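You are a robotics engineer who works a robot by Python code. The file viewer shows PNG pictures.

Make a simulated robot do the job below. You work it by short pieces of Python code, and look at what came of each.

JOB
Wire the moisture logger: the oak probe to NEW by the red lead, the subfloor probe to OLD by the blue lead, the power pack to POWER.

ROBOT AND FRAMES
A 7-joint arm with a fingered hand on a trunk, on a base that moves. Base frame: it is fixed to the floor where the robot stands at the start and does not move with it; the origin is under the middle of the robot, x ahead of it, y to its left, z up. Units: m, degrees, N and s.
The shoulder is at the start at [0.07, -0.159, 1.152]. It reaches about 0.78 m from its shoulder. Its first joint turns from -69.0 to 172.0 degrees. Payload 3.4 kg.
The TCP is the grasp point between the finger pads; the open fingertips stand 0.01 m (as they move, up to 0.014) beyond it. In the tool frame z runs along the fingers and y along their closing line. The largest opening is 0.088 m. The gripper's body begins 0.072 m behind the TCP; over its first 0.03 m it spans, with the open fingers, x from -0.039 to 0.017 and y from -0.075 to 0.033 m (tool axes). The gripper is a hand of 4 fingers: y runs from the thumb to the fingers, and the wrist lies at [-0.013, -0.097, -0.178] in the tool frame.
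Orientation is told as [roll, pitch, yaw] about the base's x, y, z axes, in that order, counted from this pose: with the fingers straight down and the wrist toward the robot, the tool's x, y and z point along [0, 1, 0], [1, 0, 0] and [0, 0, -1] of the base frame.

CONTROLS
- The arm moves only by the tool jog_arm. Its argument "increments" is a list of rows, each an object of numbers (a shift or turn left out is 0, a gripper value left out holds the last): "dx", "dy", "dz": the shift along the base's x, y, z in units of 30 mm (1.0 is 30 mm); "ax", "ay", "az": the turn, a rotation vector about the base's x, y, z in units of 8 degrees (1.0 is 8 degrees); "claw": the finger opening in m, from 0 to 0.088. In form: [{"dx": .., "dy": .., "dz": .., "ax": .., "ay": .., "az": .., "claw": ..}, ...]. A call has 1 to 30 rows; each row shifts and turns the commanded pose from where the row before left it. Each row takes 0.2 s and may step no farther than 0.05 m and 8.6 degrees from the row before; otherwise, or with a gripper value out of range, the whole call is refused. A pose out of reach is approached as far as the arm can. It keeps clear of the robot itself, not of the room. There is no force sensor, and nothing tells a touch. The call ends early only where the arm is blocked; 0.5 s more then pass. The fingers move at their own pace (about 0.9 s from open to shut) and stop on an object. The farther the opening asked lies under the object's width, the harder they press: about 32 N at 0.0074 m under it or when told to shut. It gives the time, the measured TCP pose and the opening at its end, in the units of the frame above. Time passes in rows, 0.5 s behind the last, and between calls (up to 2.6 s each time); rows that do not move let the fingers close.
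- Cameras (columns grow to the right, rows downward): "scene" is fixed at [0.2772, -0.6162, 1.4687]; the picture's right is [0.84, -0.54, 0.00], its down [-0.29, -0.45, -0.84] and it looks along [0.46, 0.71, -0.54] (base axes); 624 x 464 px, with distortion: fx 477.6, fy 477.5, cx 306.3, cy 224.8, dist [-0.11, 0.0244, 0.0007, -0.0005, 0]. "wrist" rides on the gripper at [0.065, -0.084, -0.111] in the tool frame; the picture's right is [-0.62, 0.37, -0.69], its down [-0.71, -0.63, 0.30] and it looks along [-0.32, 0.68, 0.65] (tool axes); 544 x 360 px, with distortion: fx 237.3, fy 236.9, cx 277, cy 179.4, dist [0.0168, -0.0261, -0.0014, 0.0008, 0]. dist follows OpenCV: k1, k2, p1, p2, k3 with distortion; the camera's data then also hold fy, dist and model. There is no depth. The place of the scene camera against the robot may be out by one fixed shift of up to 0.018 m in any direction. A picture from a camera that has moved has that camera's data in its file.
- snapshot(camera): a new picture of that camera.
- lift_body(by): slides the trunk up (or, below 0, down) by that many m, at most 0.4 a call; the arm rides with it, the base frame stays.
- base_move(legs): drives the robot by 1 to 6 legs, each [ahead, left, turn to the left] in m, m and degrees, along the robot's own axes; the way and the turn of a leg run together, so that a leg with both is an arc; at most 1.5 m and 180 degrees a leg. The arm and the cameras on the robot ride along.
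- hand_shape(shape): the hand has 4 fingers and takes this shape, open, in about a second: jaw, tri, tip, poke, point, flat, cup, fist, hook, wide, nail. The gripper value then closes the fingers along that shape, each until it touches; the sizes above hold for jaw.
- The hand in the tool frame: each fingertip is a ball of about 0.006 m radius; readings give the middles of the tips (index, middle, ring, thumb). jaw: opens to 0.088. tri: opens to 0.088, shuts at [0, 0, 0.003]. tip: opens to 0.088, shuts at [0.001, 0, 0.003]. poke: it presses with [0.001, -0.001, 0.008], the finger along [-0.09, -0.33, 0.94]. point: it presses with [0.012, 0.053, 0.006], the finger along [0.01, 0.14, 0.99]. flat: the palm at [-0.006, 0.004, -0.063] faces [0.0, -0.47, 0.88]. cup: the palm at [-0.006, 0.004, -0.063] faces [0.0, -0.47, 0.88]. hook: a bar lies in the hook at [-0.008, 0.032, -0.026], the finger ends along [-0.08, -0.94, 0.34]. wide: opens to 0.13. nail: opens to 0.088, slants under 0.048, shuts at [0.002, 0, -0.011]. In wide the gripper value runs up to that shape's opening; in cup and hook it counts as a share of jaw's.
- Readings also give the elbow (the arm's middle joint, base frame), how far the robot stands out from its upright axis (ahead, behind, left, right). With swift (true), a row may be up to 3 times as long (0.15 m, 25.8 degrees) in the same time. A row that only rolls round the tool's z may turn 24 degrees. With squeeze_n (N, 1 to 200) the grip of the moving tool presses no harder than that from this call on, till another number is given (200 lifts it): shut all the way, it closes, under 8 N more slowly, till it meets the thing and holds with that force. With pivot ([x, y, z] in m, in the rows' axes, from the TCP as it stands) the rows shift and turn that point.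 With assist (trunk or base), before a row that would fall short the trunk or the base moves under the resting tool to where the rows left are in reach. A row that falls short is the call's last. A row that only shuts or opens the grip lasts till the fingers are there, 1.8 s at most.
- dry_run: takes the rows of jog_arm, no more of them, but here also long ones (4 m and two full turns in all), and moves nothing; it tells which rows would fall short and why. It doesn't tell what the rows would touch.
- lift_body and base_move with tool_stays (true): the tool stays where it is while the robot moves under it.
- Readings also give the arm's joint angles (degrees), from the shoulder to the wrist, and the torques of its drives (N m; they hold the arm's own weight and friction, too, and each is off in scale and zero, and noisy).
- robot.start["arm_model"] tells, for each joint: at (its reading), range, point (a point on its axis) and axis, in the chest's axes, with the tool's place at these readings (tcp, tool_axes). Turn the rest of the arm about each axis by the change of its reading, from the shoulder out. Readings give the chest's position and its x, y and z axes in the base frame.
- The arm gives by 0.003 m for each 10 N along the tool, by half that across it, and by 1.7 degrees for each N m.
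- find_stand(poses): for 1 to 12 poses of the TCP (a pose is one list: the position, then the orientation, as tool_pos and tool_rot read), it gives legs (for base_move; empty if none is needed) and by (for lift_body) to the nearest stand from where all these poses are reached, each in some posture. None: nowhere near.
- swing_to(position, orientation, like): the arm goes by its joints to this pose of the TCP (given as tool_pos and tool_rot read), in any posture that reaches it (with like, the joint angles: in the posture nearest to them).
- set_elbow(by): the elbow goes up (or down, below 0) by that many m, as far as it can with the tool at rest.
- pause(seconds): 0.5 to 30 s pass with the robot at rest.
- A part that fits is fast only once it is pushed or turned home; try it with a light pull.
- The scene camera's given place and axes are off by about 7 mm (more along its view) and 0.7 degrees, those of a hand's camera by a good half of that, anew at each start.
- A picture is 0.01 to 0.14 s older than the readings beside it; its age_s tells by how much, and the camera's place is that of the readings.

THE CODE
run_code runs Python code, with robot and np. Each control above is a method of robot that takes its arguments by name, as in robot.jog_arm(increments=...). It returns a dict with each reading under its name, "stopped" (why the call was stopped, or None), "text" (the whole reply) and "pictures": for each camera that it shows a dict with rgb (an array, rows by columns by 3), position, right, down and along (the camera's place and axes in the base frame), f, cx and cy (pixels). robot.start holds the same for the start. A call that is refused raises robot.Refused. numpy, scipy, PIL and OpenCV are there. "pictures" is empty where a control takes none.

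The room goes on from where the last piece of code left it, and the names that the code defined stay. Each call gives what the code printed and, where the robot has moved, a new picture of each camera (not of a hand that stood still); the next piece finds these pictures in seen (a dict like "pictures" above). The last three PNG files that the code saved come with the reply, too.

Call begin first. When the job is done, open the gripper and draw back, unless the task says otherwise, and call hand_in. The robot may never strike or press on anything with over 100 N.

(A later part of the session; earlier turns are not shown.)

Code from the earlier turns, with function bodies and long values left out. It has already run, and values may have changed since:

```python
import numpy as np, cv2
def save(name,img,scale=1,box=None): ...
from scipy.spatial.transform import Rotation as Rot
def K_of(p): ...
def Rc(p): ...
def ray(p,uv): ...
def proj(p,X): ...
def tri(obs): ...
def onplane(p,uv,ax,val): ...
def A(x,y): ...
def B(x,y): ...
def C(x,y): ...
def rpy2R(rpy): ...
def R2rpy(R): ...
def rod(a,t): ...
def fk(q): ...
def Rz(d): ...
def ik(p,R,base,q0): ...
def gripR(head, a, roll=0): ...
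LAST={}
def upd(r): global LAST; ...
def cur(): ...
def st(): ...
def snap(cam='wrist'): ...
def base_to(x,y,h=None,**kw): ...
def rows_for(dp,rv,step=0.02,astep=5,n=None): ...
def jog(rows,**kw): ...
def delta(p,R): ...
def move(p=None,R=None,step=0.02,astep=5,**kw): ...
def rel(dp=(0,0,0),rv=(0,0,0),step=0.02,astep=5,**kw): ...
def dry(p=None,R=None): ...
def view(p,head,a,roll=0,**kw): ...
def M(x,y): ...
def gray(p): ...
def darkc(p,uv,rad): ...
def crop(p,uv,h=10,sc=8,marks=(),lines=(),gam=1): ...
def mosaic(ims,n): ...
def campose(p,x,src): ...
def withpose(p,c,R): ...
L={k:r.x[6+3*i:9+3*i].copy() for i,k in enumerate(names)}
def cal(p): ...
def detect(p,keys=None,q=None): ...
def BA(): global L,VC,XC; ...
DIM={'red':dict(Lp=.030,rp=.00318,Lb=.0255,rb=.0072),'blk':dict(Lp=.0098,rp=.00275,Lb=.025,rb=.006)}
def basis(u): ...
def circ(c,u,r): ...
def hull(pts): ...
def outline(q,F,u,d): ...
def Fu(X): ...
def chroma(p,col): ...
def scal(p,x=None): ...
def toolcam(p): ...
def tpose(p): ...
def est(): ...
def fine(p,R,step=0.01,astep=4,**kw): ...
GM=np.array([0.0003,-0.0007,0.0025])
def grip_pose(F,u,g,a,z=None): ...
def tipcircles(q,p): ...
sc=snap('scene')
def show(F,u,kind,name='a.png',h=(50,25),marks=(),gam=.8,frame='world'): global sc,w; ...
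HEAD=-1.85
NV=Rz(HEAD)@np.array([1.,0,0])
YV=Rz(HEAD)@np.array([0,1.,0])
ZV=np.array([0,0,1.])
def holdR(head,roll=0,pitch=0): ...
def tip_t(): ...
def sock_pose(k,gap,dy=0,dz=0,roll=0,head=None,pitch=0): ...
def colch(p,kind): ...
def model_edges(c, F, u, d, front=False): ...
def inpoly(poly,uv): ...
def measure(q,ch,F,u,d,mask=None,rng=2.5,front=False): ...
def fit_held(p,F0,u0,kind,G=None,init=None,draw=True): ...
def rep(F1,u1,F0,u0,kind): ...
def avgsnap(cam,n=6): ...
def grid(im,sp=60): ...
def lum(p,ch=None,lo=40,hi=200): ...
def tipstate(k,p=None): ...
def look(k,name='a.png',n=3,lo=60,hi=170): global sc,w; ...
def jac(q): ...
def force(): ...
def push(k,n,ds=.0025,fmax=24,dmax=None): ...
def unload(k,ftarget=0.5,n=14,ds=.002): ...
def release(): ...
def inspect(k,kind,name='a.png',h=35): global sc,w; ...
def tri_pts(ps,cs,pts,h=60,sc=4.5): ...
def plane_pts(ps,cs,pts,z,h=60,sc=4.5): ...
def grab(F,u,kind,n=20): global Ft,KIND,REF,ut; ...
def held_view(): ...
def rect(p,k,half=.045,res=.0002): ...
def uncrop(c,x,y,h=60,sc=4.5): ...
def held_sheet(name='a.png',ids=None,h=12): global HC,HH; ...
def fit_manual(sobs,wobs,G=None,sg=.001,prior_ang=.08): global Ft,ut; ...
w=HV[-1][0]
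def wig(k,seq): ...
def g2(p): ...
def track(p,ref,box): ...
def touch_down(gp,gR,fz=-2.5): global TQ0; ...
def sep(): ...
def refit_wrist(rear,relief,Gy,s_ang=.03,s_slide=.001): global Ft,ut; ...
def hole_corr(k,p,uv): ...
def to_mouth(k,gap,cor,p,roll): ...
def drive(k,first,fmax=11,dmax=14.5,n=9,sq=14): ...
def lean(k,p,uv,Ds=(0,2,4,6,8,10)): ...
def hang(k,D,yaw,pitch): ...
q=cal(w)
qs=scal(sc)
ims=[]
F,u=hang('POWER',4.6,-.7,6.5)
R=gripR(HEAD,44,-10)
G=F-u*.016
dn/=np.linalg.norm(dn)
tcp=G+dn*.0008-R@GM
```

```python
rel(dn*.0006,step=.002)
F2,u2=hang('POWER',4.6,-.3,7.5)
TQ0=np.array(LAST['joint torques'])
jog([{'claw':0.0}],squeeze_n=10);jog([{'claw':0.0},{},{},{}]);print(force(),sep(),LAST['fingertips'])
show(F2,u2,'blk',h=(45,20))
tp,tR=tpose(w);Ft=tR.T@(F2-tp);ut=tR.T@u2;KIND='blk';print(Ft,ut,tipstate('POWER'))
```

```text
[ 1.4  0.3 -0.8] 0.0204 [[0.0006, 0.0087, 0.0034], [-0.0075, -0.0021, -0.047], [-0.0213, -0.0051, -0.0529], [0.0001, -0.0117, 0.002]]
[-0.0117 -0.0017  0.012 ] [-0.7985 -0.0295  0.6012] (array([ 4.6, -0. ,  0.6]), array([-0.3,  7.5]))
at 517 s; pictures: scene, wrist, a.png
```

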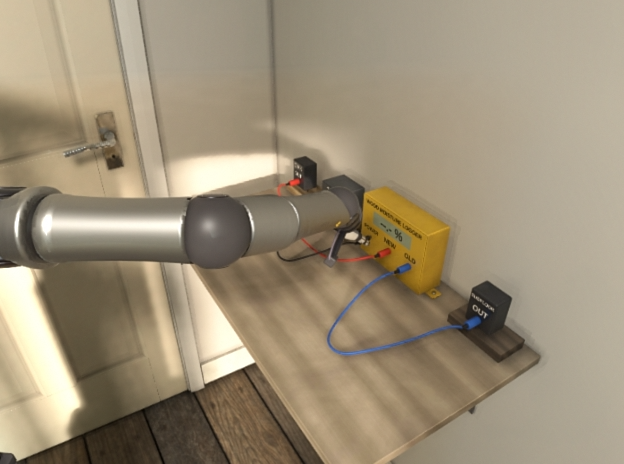

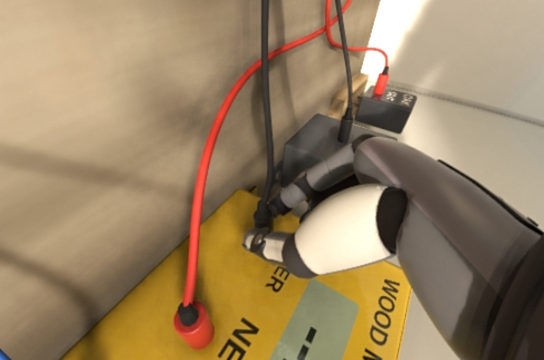

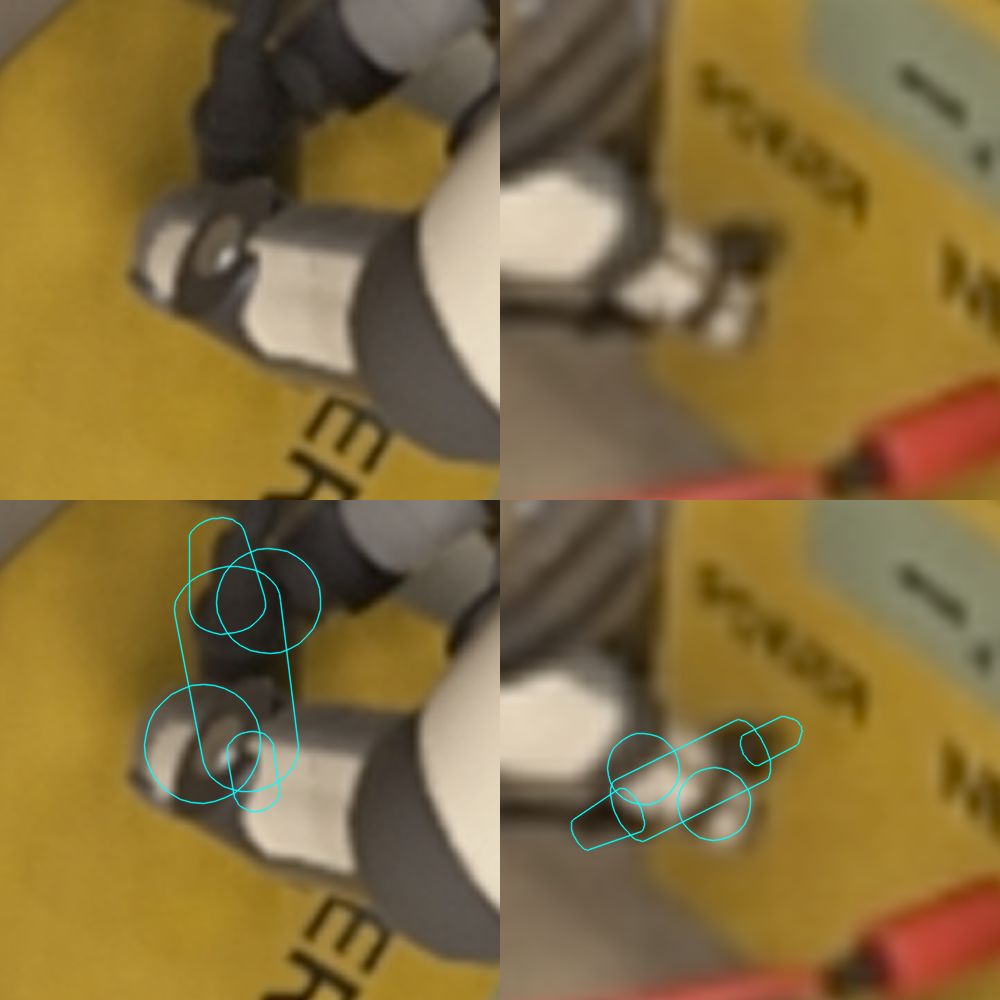

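```python
w=avgsnap('wrist',3);q=cal(w);print(sep(),force())
ims=[crop(lum(q,lo=20,hi=110),(264,216),h=24,sc=8)]
for D,ya,pi in [(5,0,3),(5,0,1.5),(6,0,2),(6,1.5,0),(5,-1.5,3),(5,1.5,1),(5.5,0,2.5)]:
    F,u=hang('POWER',D,ya,pi)
    ims.append(crop(lum(q,lo=20,hi=110),(264,216),h=24,sc=8,lines=outline(q,F,u,DIM['blk'])[::2]))
save('a.png',mosaic(ims,4))
```

```text
0.0204 [ 1.4  0.3 -0.8]
at 517 s; pictures: a.png
```

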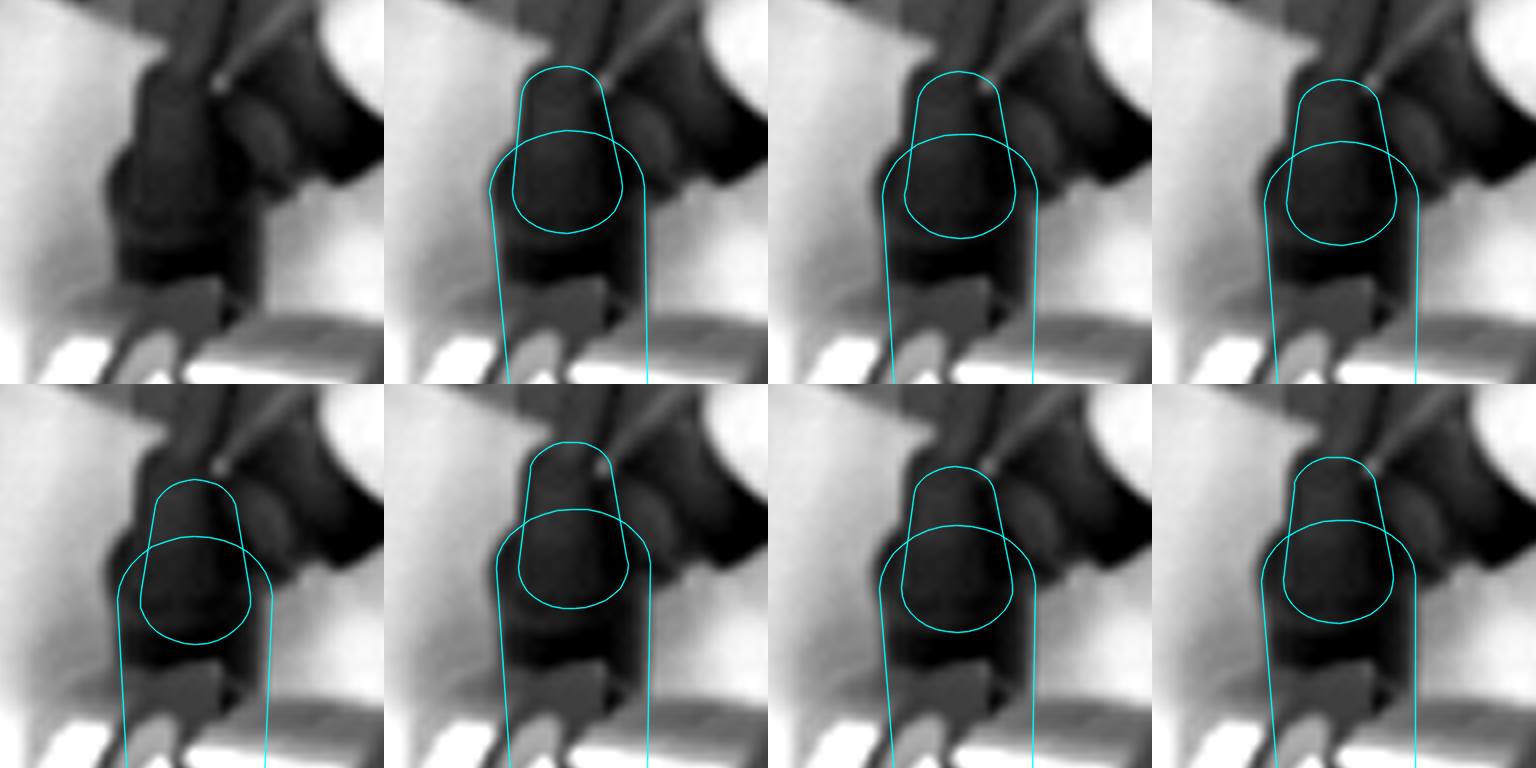

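```python
F2,u2=hang('POWER',5,0,3.3)
tp,tR=tpose(w);Ft=tR.T@(F2-tp);ut=tR.T@u2
SH=[]
def shot(lbl=''):
    global w
    w=avgsnap('wrist',2);q=cal(w)
    F,u=hang('POWER',9.8,0,0)
    im=crop(lum(q,lo=20,hi=120),(264,218),h=26,sc=7,lines=outline(q,F,u,DIM['blk'])[::2])
    cv2.putText(im,lbl,(4,14),0,.5,(255,0,0),1);SH.append(im)
    print(lbl,tipstate('POWER',w),'F',force(),'sep',round(sep(),4),LAST['fingertips'][0],LAST['fingertips'][3])
shot('0')
rel(ZV*.0008,step=.002);shot('up')
jog([{'claw':0.0},{},{}],squeeze_n=18);shot('sq18')
rel(NV*.002,step=.001);shot('p2')
rel(NV*.002,step=.001);shot('p4')
save('a.png',mosaic(SH,3))
```

```text
0 (array([5. , 0. , 0.3]), array([-0. ,  3.3])) F [ 1.4  0.3 -0.8] sep 0.0204 [0.0006, 0.0087, 0.0034] [0.0001, -0.0117, 0.002]
up (array([4.9, 0. , 0.3]), array([0. , 3.3])) F [ 0.6 -0.   0. ] sep 0.0204 [0.0006, 0.0087, 0.0034] [0.0001, -0.0117, 0.002]
sq18 (array([ 5.2, -0.4,  0.1]), array([-0. ,  3.3])) F [ 0.9  0.5 -0.2] sep 0.0198 [0.0006, 0.0087, 0.0034] [-0.0002, -0.0111, 0.0021]
p2 (array([ 6. , -1.1,  0.3]), array([0. , 3.4])) F [ 3.4  0.8 -0.6] sep 0.0175 [0.0018, 0.0067, 0.004] [0.0011, -0.0108, 0.0023]
p4 (array([ 6.8, -0.1, -0.7]), array([0.1, 3.1])) F [6.7 0.2 0.2] sep 0.017 [0.0009, 0.0069, 0.0023] [0.0014, -0.0101, 0.0022]
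Traceback (most recent call last):
  File "code96", line 16, in <module>
    save('a.png',mosaic(SH,3))
                 ~~~~~~^^^^^^
  File "code11", line 34, in mosaic
    return np.vstack([np.hstack(ims[i:i+n]) for i in range(0,len(ims),n)])
                      ~~~~~~~~~^^^^^^^^^^^^
ValueError: all the input arrays must have same number of dimensions, but the array at index 0 has 1 dimension(s) and the array at index 2 has 3 dimension(s)
at 520 s; pictures: scene, wrist
```

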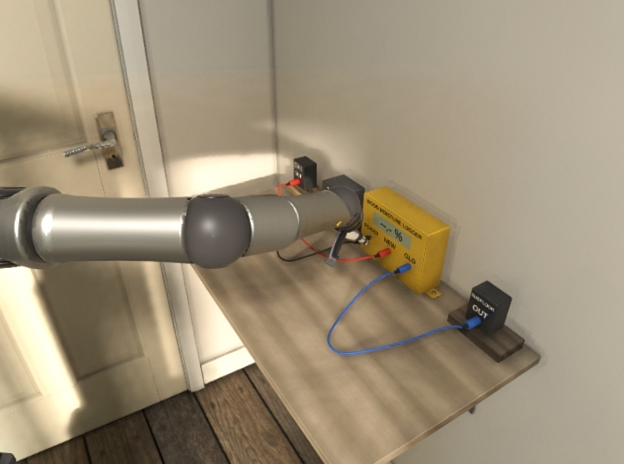

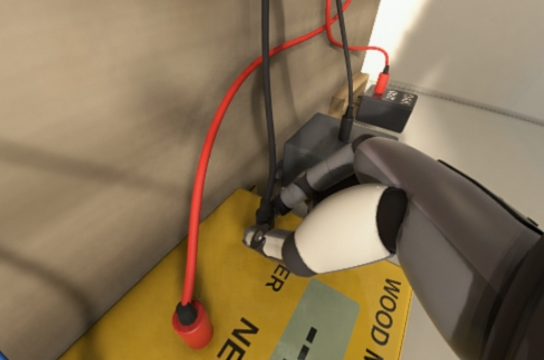

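```python
SHT=[x for x in SH if not isinstance(x,dict)];SH=[x for x in SH if isinstance(x,dict)]
def shot(lbl='',k='POWER'):
    global w
    w=avgsnap('wrist',2);q=cal(w)
    F,u=hang(k,9.8,0,0)
    im=crop(lum(q,lo=20,hi=120),(264,218),h=26,sc=7,lines=outline(q,F,u,DIM['blk'])[::2])
    cv2.putText(im,lbl,(4,14),0,.5,(255,0,0),1);SHT.append(im)
    print(lbl,tipstate(k,w),'F',force(),'sep',round(sep(),4),LAST['fingertips'][0],LAST['fingertips'][3])
save('a.png',mosaic(SHT,3))
```

```text
at 520 s; pictures: a.png
```

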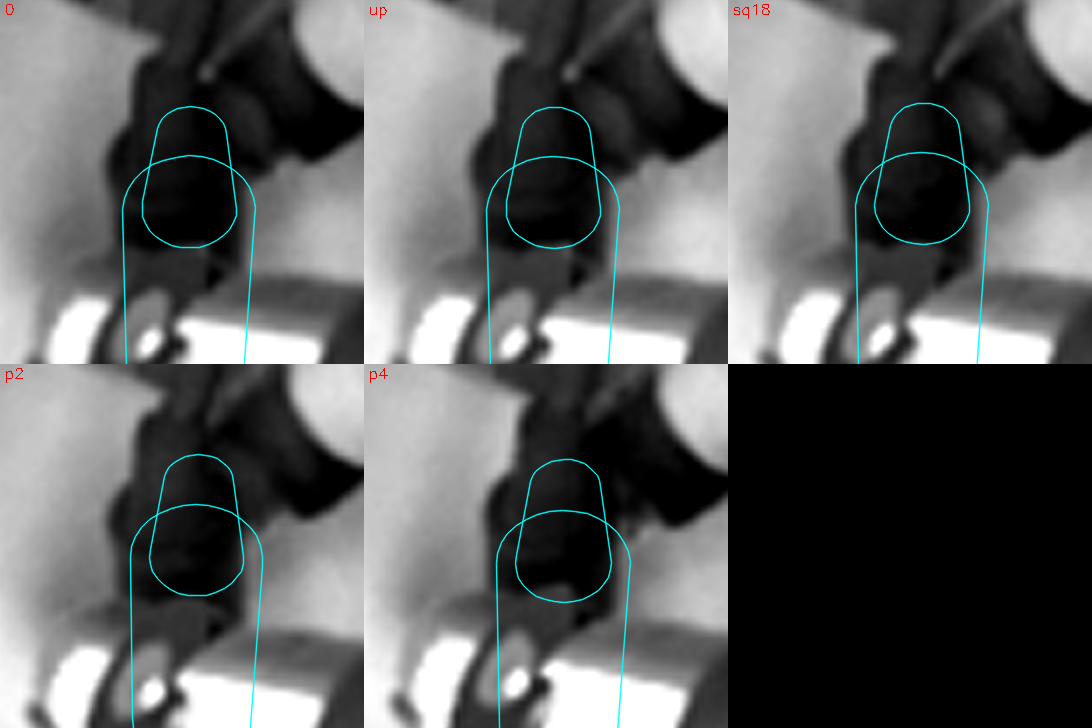

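```python
SHT=SHT[-1:]
rel(NV*.002+ZV*.0005,step=.001);shot('p6')
if sep()>.014:
    rel(NV*.002,step=.001);shot('p8')
save('a.png',mosaic(SHT,3))
```

```text
p6 (array([ 7. ,  0.2, -0.6]), array([0., 3.])) F [ 7.9 -0.   1.6] sep 0.0169 [0.0009, 0.0069, 0.0023] [0.0016, -0.01, 0.0026]
p8 (array([ 7.5, -0. , -0.3]), array([0.1, 2.9])) F [11.8  0.1  0.5] sep 0.0169 [0.0009, 0.0069, 0.0023] [0.0016, -0.01, 0.0026]
at 522 s; pictures: scene, wrist, a.png
```

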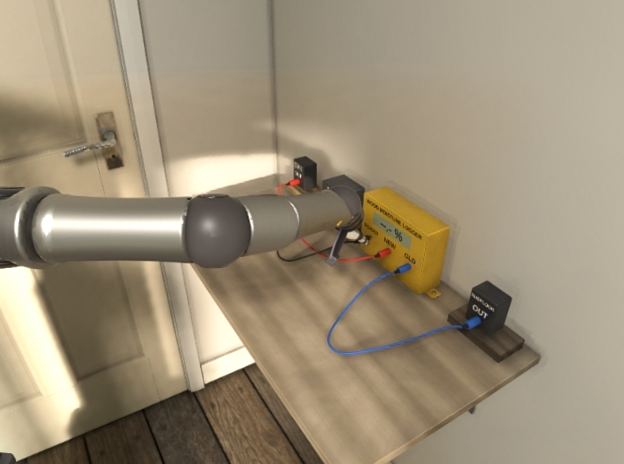

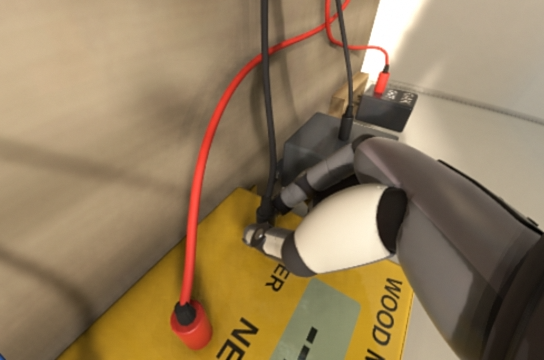

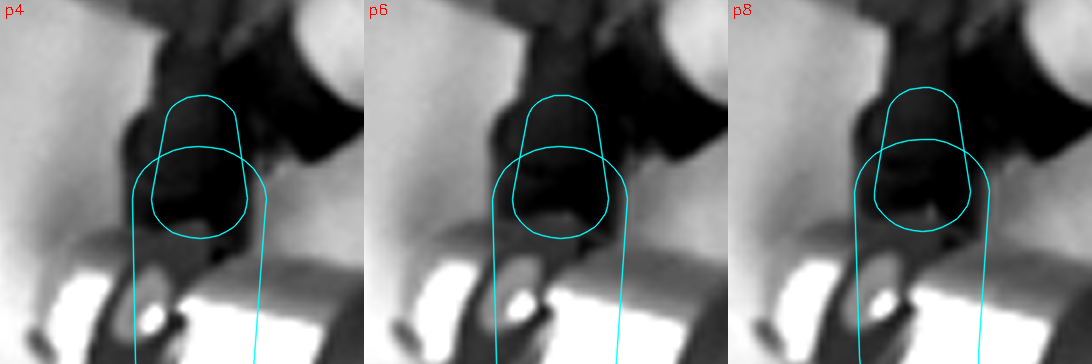

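```python
SHT=SHT[-1:]
rel(NV*.0015,step=.001);shot('p9.5')
if sep()>.014 and force()[0]<20:
    rel(NV*.0015,step=.001);shot('p11')
save('a.png',mosaic(SHT,3))
```

```text
p9.5 (array([ 7.8, -0.1, -0.1]), array([0.1, 2.8])) F [12.4 -0.3  1.2] sep 0.0169 [0.0009, 0.0069, 0.0023] [0.0016, -0.01, 0.0026]
p11 (array([11.6, -1. , -0.6]), array([0.1, 3. ])) F [10.8  1.1  0. ] sep 0.0171 [0.0009, 0.0069, 0.0023] [0.0018, -0.0102, 0.0022]
at 523 s; pictures: scene, wrist, a.png
```

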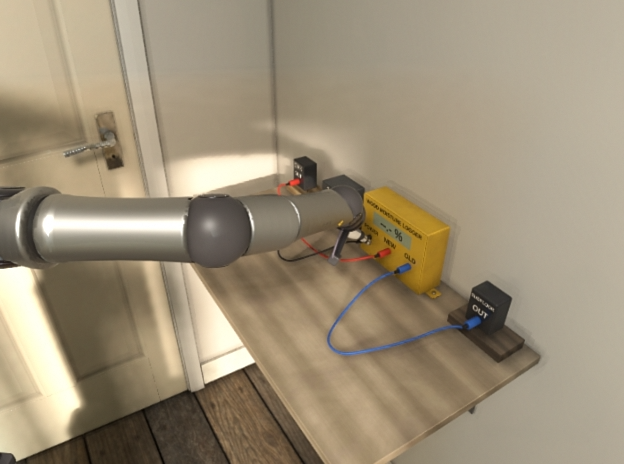

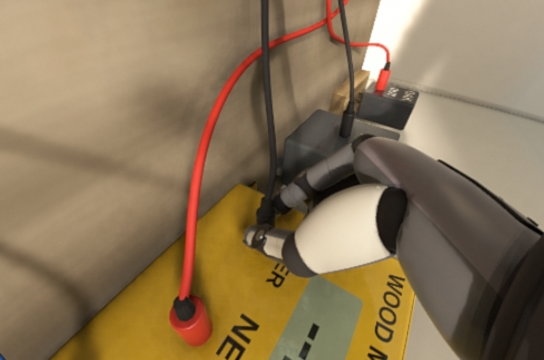

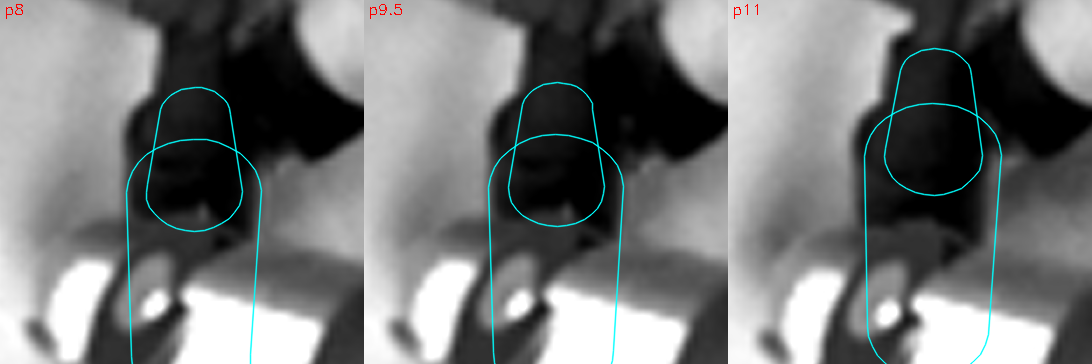

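```python
SHT=SHT[-1:]
for i in range(3):
    if sep()>.014 and force()[0]<17:
        rel(NV*.0015+ZV*.0004+YV*.0002,step=.001);shot('q%d'%i)
save('a.png',mosaic(SHT,4))
```

```text
q0 (array([11.9, -1.3,  0.1]), array([0.1, 3. ])) F [11.6  1.4  1.2] sep 0.0171 [0.0009, 0.0069, 0.0023] [0.0018, -0.0102, 0.0022]
q1 (array([12.1, -1.2,  0.4]), array([0.1, 2.8])) F [13.5  2.1  1.9] sep 0.0171 [0.0009, 0.0069, 0.0023] [0.0018, -0.0102, 0.0022]
q2 (array([13.3, -0.2,  0.6]), array([0.2, 2.7])) F [18.   3.   2.3] sep 0.0162 [0.0027, 0.0057, 0.0025] [0.002, -0.0105, 0.0021]
at 525 s; pictures: scene, wrist, a.png
```

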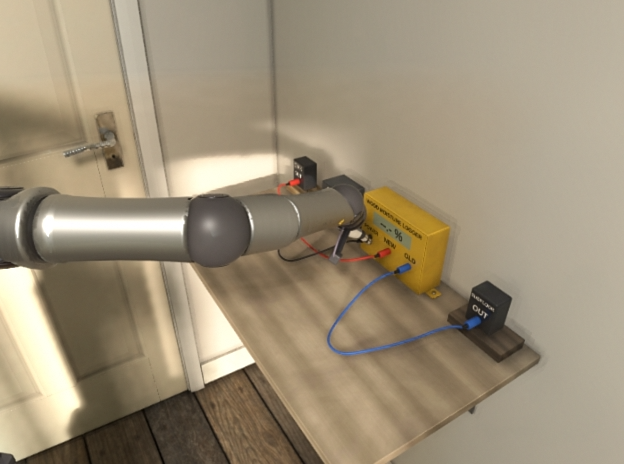

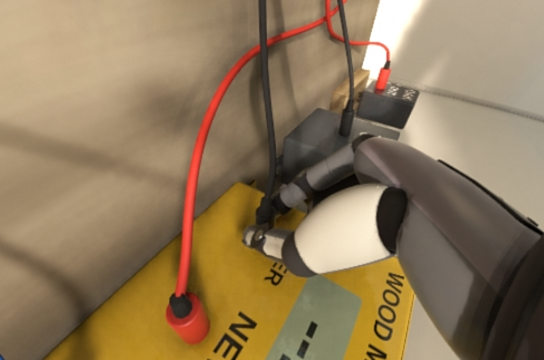

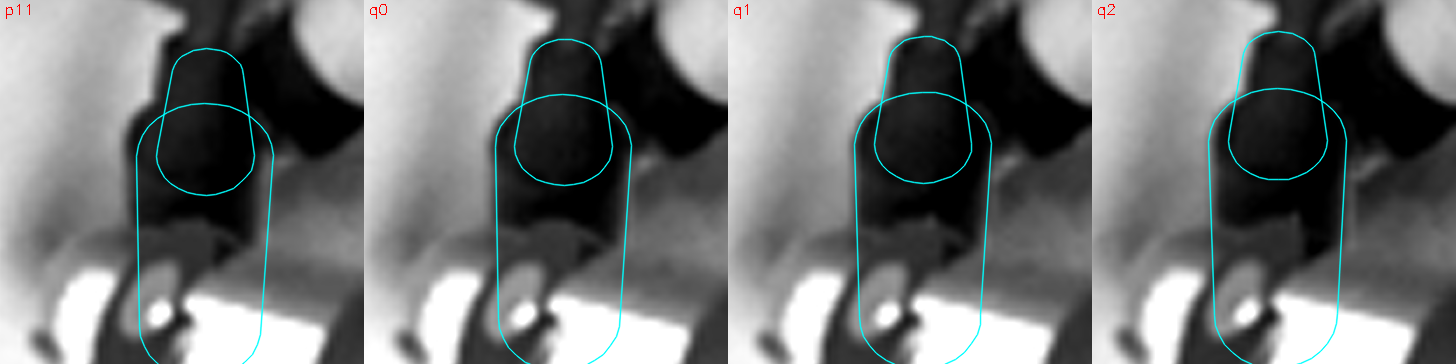

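```python
SHT=SHT[-1:]
def unload2(ft,n=14,ds=.002):
    for i in range(n):
        f=force()
        if f[0]<=ft: break
        rel(-NV*min(ds,max(.0007,(f[0]-ft)*.0005))-YV*np.clip(f[1]*.0001,-.0004,.0004)-ZV*np.clip(f[2]*.0001,-.0004,.0004),step=.002);print(tipstate('POWER')[0],force(),round(sep(),4))
unload2(0.5);shot('free')
unload2(-2.5,n=5);shot('pull')
save('a.png',mosaic(SHT,3))
```

```text
[13.1 -0.3  0.6] [15.7  1.8  1.7] 0.0161
[12.8  0.4  0.3] [12.9  2.6  0.7] 0.0161
[12.5 -0.3  0.9] [7.6 2.2 1.5] 0.0181
[11.3  0.2  0.4] [4.4 1.7 1.1] 0.0171
[11.4  0.3  1.2] [-2.2  1.7  1.6] 0.0171
free (array([11.4,  0.3,  1.2]), array([-0.1,  3.3])) F [-2.2  1.7  1.6] sep 0.0171 [0.0027, 0.0053, 0.0028] [-0.0004, -0.0118, 0.0025]
[ 9.9 -0.8 -0. ] [1.6 2.9 2.6] 0.0154
[ 9.7 -0.9 -0.7] [-2.2  2.3  2.4] 0.0163
[ 9.4 -1.  -0.8] [-3.9  2.1  2.5] 0.0163
pull (array([ 9.4, -1. , -0.8]), array([-0.1,  3.5])) F [-3.9  2.1  2.5] sep 0.0163 [0.0011, 0.0061, 0.0028] [-0.0012, -0.0102, 0.0024]
at 531 s; pictures: scene, wrist, a.png
```

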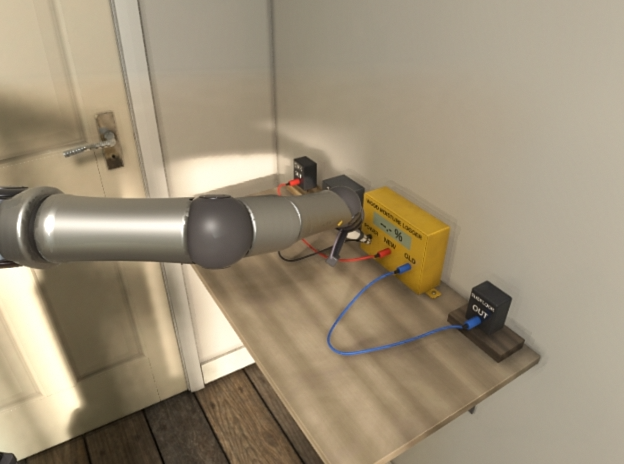

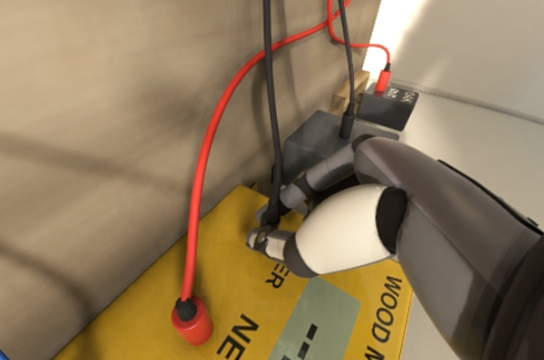

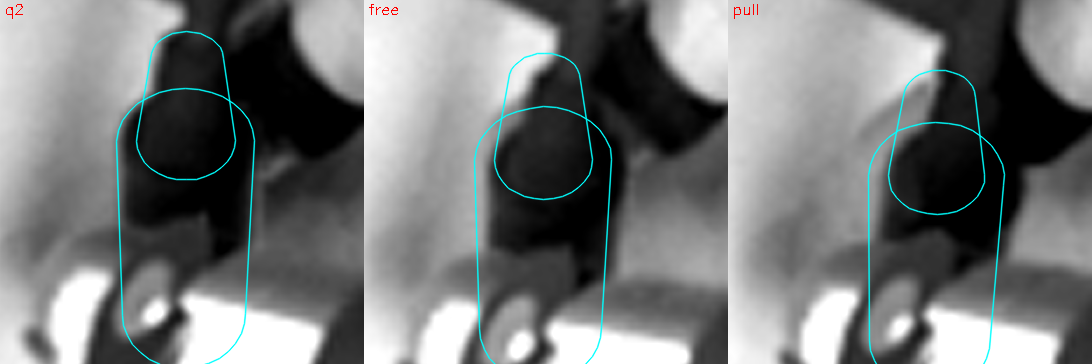

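```python
SHT=SHT[-1:]
rel(NV*.003-ZV*.0012-YV*.0005,step=.0012);shot('r0')
rel(NV*.003-ZV*.0005,step=.0012);shot('r1')
if force()[0]<9: rel(NV*.002,step=.0012);shot('r2')
save('a.png',mosaic(SHT,4))
```

```text
r0 (array([ 9.6, -1.5, -2. ]), array([0.1, 3.3])) F [3.1 2.3 6.3] sep 0.0029 [0.0025, -0.0005, 0.0011] [0.0027, -0.0034, 0.0006]
r1 (array([ 9.9, -0.9, -3.2]), array([0.3, 3.1])) F [7.9 1.6 5.2] sep 0.0035 [0.002, -0.0007, 0.0019] [0.0043, -0.0042, 0.0014]
r2 (array([11.4, -1.5, -4.1]), array([0.3, 3.1])) F [9.4 2.  5.4] sep 0.0022 [0.002, -0.0007, 0.0019] [0.0061, -0.0029, -0.0003]
at 534 s; pictures: scene, wrist, a.png
```

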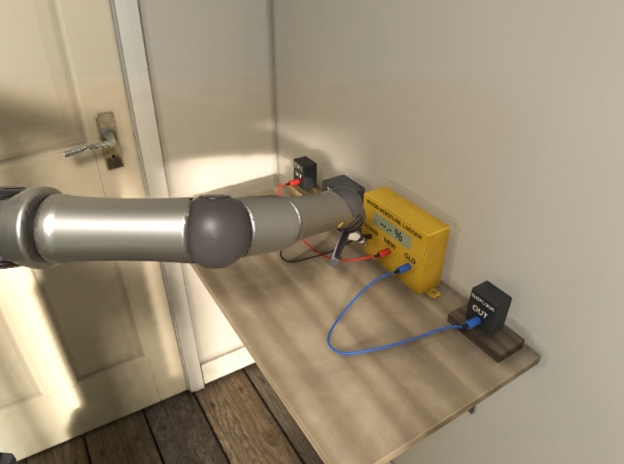

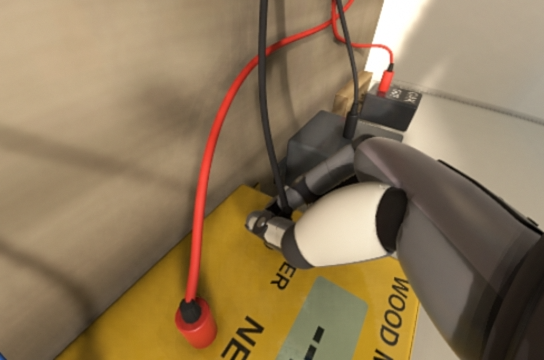

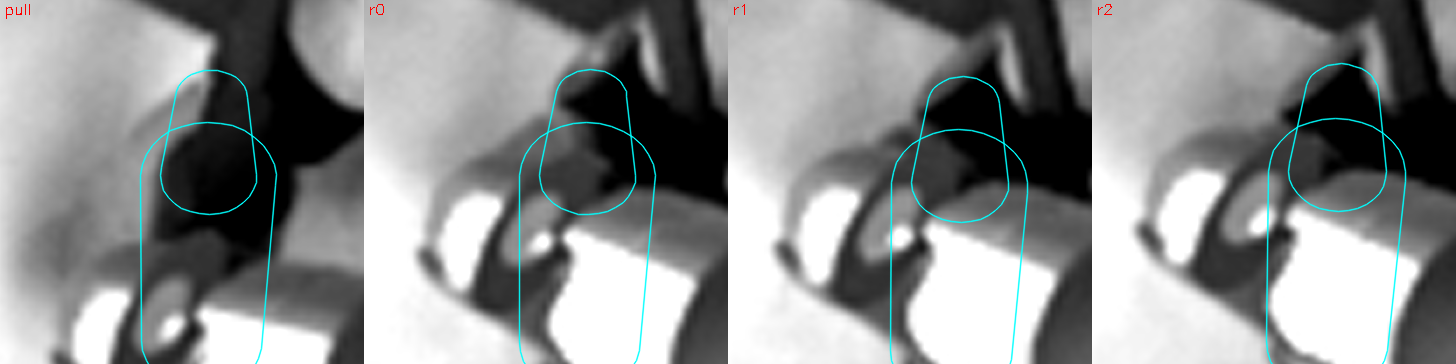

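```python
SHT=SHT[-1:]
rel(-ZV*.003-NV*.001,step=.0012);shot('d0')
jog([{'claw':0.012},{},{}]);shot('o12')
jog([{'claw':0.024},{},{}]);shot('o24')
save('b.png',mosaic(SHT,4))
inspect('POWER','blk',h=40)
```

```text
d0 (array([11.5, -0.2, -4.5]), array([0.2, 3.4])) F [7.  2.2 2.3] sep 0.0018 [0.002, -0.0007, 0.0019] [0.006, -0.0025, 0.0005]
o12 (array([14.9, -1.2, -3.8]), array([-0. ,  3.4])) F [ 0.6  0.6 -1.2] sep 0.0254 [0.0011, 0.0123, 0.0027] [0.0002, -0.0131, 0.0027]
o24 (array([14.9, -1.4, -3.8]), array([-0. ,  3.4])) F [ 0.6  0.6 -0.8] sep 0.0363 [0.0004, 0.018, 0.0029] [0.0, -0.0183, 0.0032]
at 537 s; pictures: scene, wrist, b.png, a.png
```

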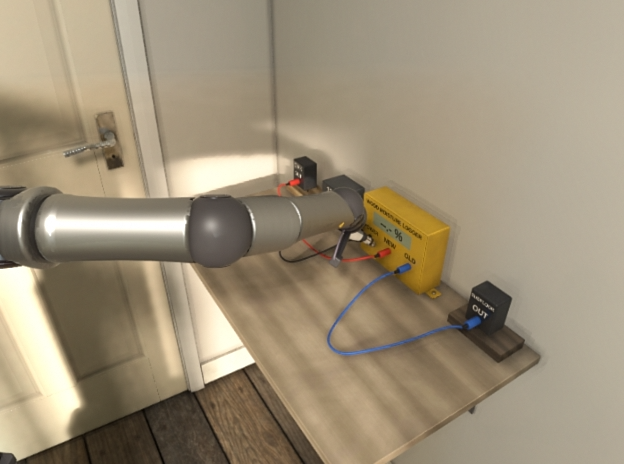

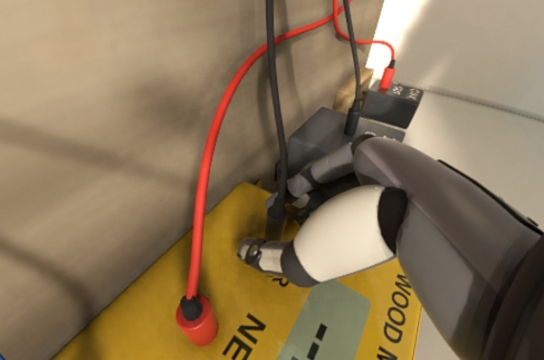

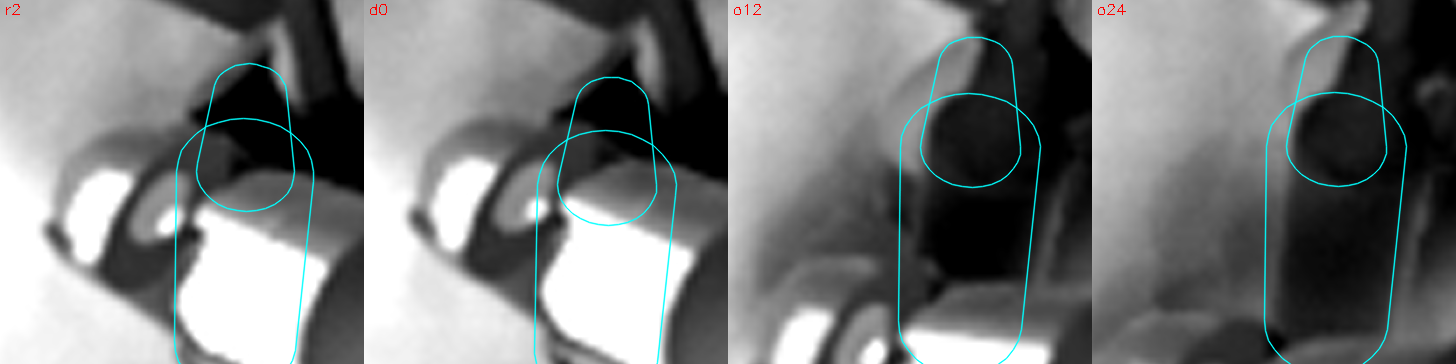

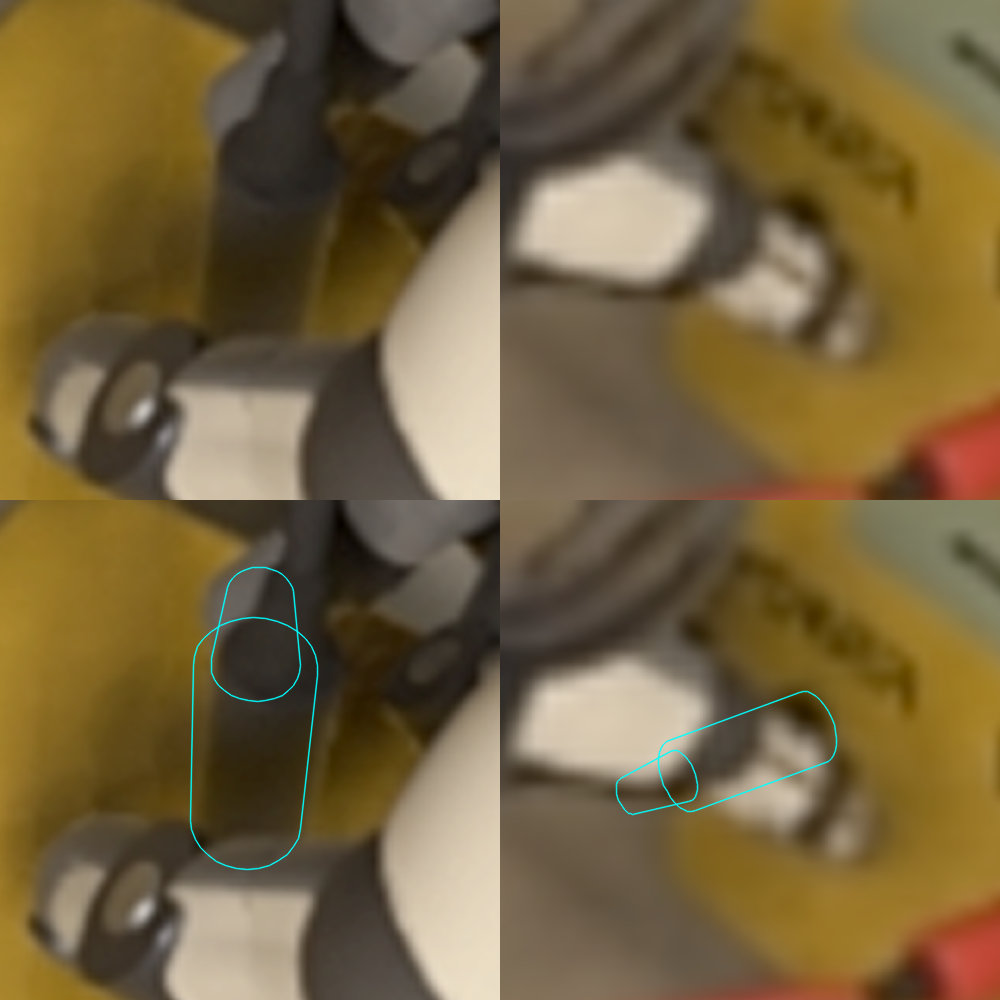

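```python
jog([{'claw':0.028},{},{}])
rel(ZV*.012-NV*.002,step=.004);print(force())
rel(ZV*.02-NV*.015,step=.008)
inspect('POWER','blk',name='a.png',h=35)
Rv=gripR(-45,15,-25)
def viewpose(k): return L[k]+np.array([-.06,-.052,.07]),Rv
print(dry(*viewpose('POWER')) if False else '')
```

```text
[-0.4  0.3 -0.2]

at 540 s; pictures: scene, wrist, a.png
```

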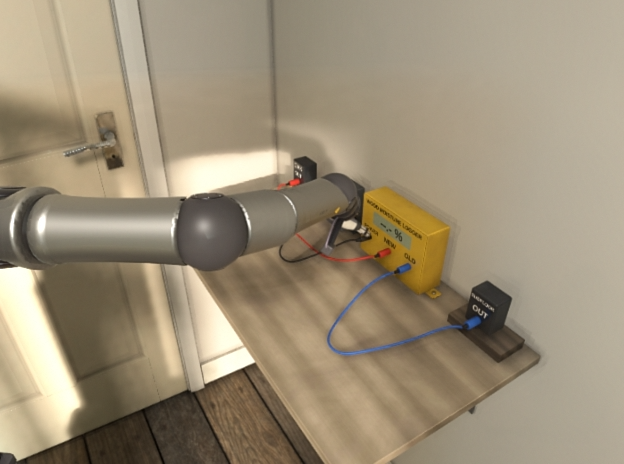

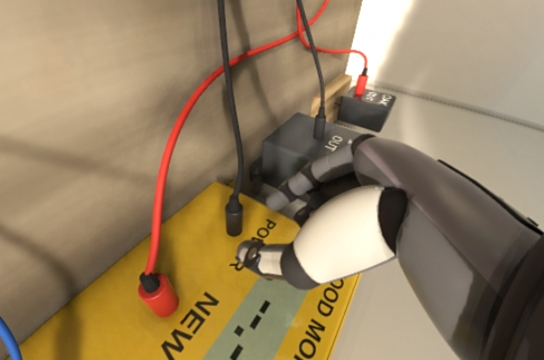

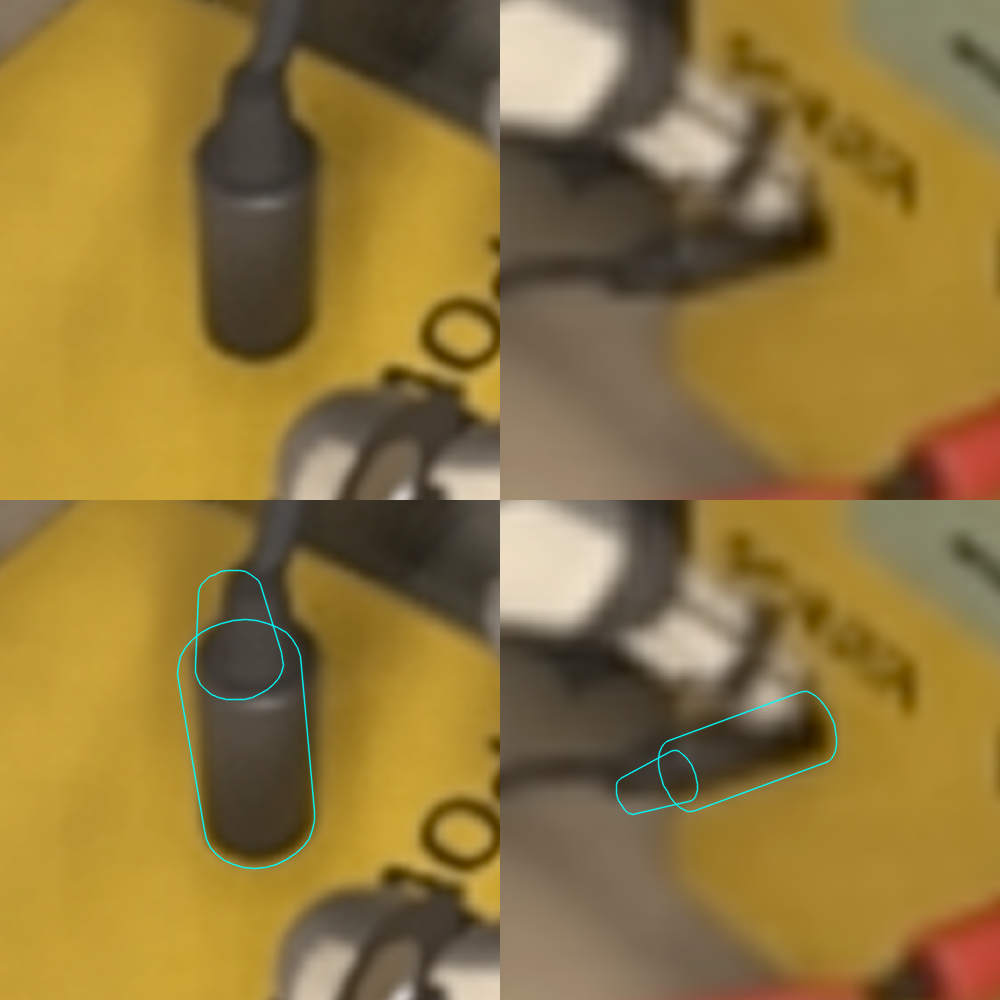

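```python
def sheet(k,cands,hw=26,hs=14,name='a.png'):
    q=cal(w);qs=scal(sc);a=[];b=[]
    for D,ya,pi in cands:
        F,u=hang(k,D,ya,pi)
        a.append(crop(q,proj(q,L[k]-NV*.016),h=hw,sc=180/hw,gam=.7,lines=outline(q,F,u,DIM['blk'])[::2]))
        b.append(crop(qs,proj(qs,L[k]-NV*.016),h=hs,sc=180/hs,gam=.7,lines=outline(qs,F,u,DIM['blk'])[::2]))
    save(name,mosaic(a+b,len(a)))
sheet('POWER',[(9,0,-4),(9,1.5,-5.5),(9.3,2.5,-6.5),(8.5,2,-6)])
```

```text
at 540 s; pictures: a.png
```

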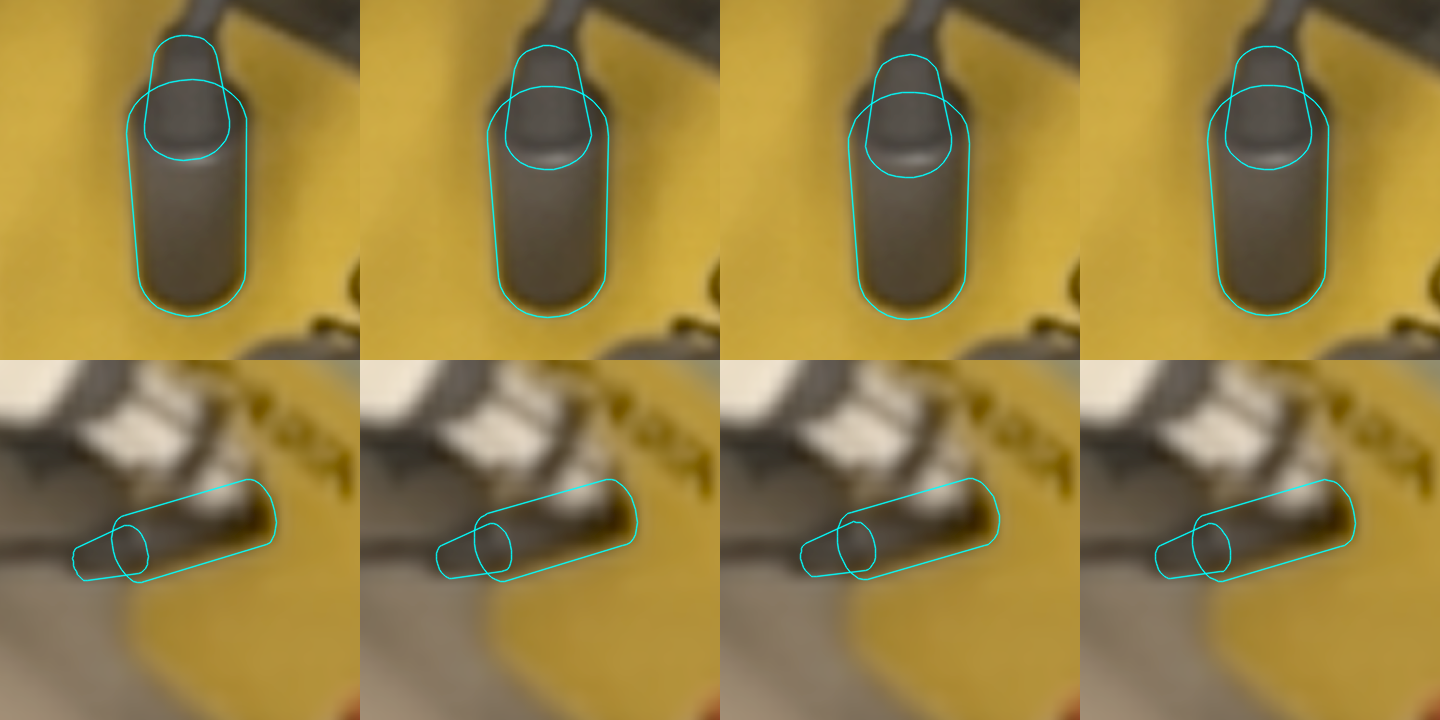

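```python
F,u=hang('POWER',8.7,.3,-5)
R=gripR(HEAD,44,-10)
G=F-u*.017
dn=R[:,2]-u*(R[:,2]@u);dn/=np.linalg.norm(dn)
tcp=G+dn*.0003-R@GM
jog([{'claw':0.023},{},{}])
fine(tcp-dn*.012,R,step=.008);fine(tcp,R,step=.003);fine(tcp,R,step=.003)
print(force(),est()[0]-tcp,LAST['fingertips'])
SHT=[];tp,tR=tpose(snap());Ft=tR.T@(F-tp);ut=tR.T@u
shot('open')
TQ0=np.array(LAST['joint torques'])
jog([{'claw':0.0}],squeeze_n=10);jog([{'claw':0.0},{},{}]);shot('sq10')
save('a.png',mosaic(SHT,2))
```

```text
[ 0.2  0.6 -0.4] [-0.001   0.0004 -0.0006] [[0.0003, 0.0174, 0.0043], [-0.0077, -0.0038, -0.0408], [-0.0213, -0.0058, -0.0475], [0.0002, -0.0192, 0.0018]]
open (array([ 8.7,  0. , -0.8]), array([ 0.3, -5. ])) F [ 0.2  0.6 -0.4] sep 0.0366 [0.0003, 0.0174, 0.0043] [0.0002, -0.0192, 0.0018]
sq10 (array([ 9.1,  0.1, -0.7]), array([ 0.4, -5.1])) F [ 1.4 -0.2  1.2] sep 0.0183 [0.0014, 0.0076, 0.0031] [0.0003, -0.0107, 0.0023]
at 547 s; pictures: scene, wrist, a.png
```

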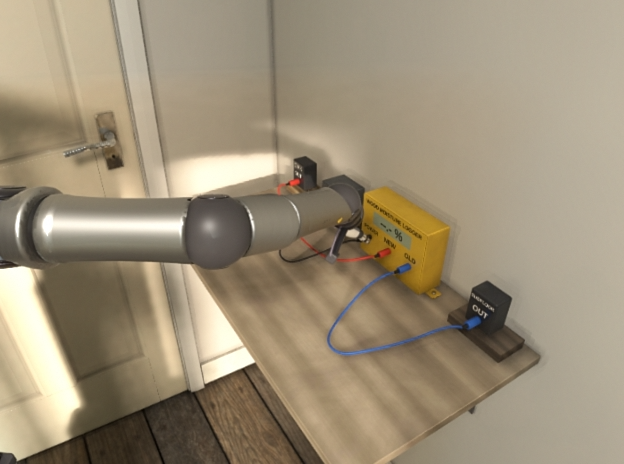

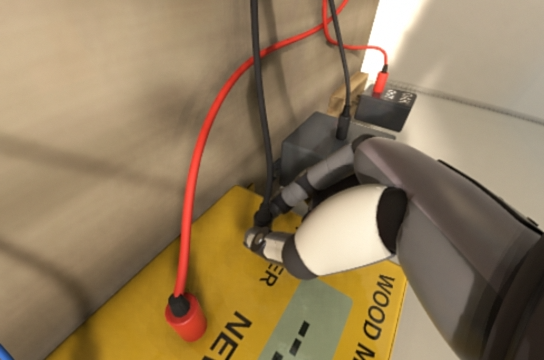

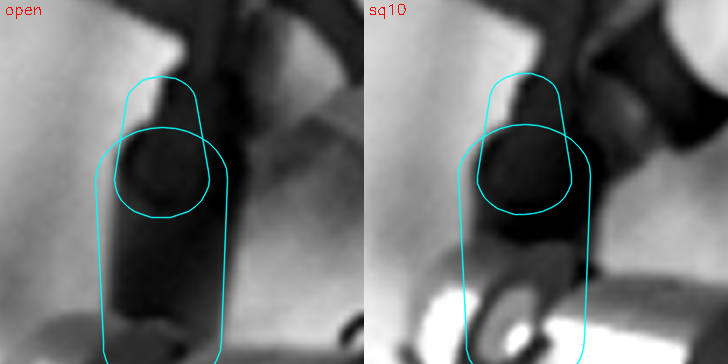

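```python
SHT=SHT[-1:]
rel(NV*.0015-ZV*.001,step=.001);shot('s0')
if sep()>.015: rel(NV*.0015-ZV*.0005,step=.001);shot('s1')
if sep()>.015: rel(NV*.0015,step=.001);shot('s2')
save('a.png',mosaic(SHT,4))
```

```text
s0 (array([ 9.8, -0.2,  0.1]), array([ 0.4, -5.1])) F [3.8 0.2 0.3] sep 0.0183 [0.0014, 0.0076, 0.0031] [0.0003, -0.0107, 0.0023]
s1 (array([10.2, -0.2, -0.3]), array([ 0.4, -5.1])) F [ 5.6  0.  -0.8] sep 0.0178 [0.0014, 0.0076, 0.0031] [0.0008, -0.0102, 0.0018]
s2 (array([11.4,  0. , -2. ]), array([ 0.4, -5.2])) F [ 8.5 -0.3 -0.5] sep 0.0178 [0.0014, 0.0076, 0.0031] [0.0008, -0.0102, 0.0018]
at 549 s; pictures: scene, wrist, a.png
```

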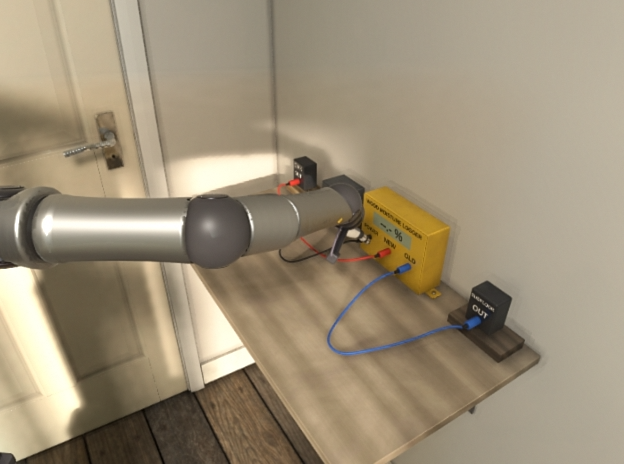

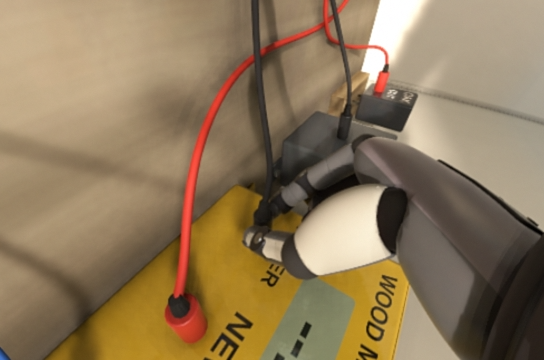

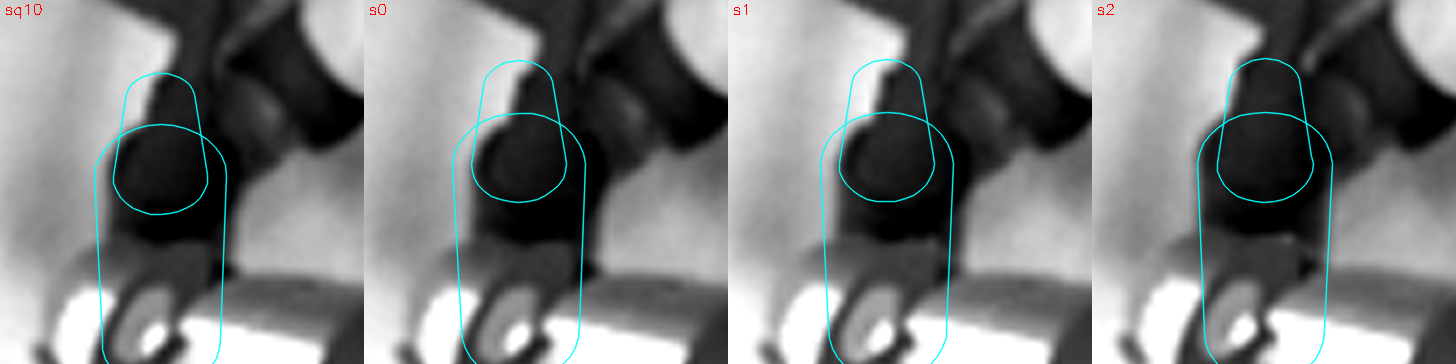

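```python
SHT=SHT[-1:]
rel(NV*.0015+ZV*.0003,step=.001);shot('s3')
jog([{'claw':0.026},{},{}]);shot('open')
rel(ZV*.012-NV*.002,step=.004);print(force())
rel(ZV*.02-NV*.015,step=.008)
save('b.png',mosaic(SHT,3))
inspect('POWER','blk',name='a.png',h=30)
```

```text
s3 (array([11.7,  0.3, -1.7]), array([ 0.4, -5.3])) F [ 9.1 -0.3 -0.2] sep 0.0178 [0.0014, 0.0076, 0.0031] [0.0008, -0.0102, 0.0018]
open (array([15. ,  0.5, -1.3]), array([ 0.2, -5.2])) F [ 1.2  0.7 -1.1] sep 0.0398 [-0.0002, 0.0196, 0.0033] [-0.0003, -0.0202, 0.0022]
[-0.7 -0.2  0.6]
at 554 s; pictures: scene, wrist, b.png, a.png
```

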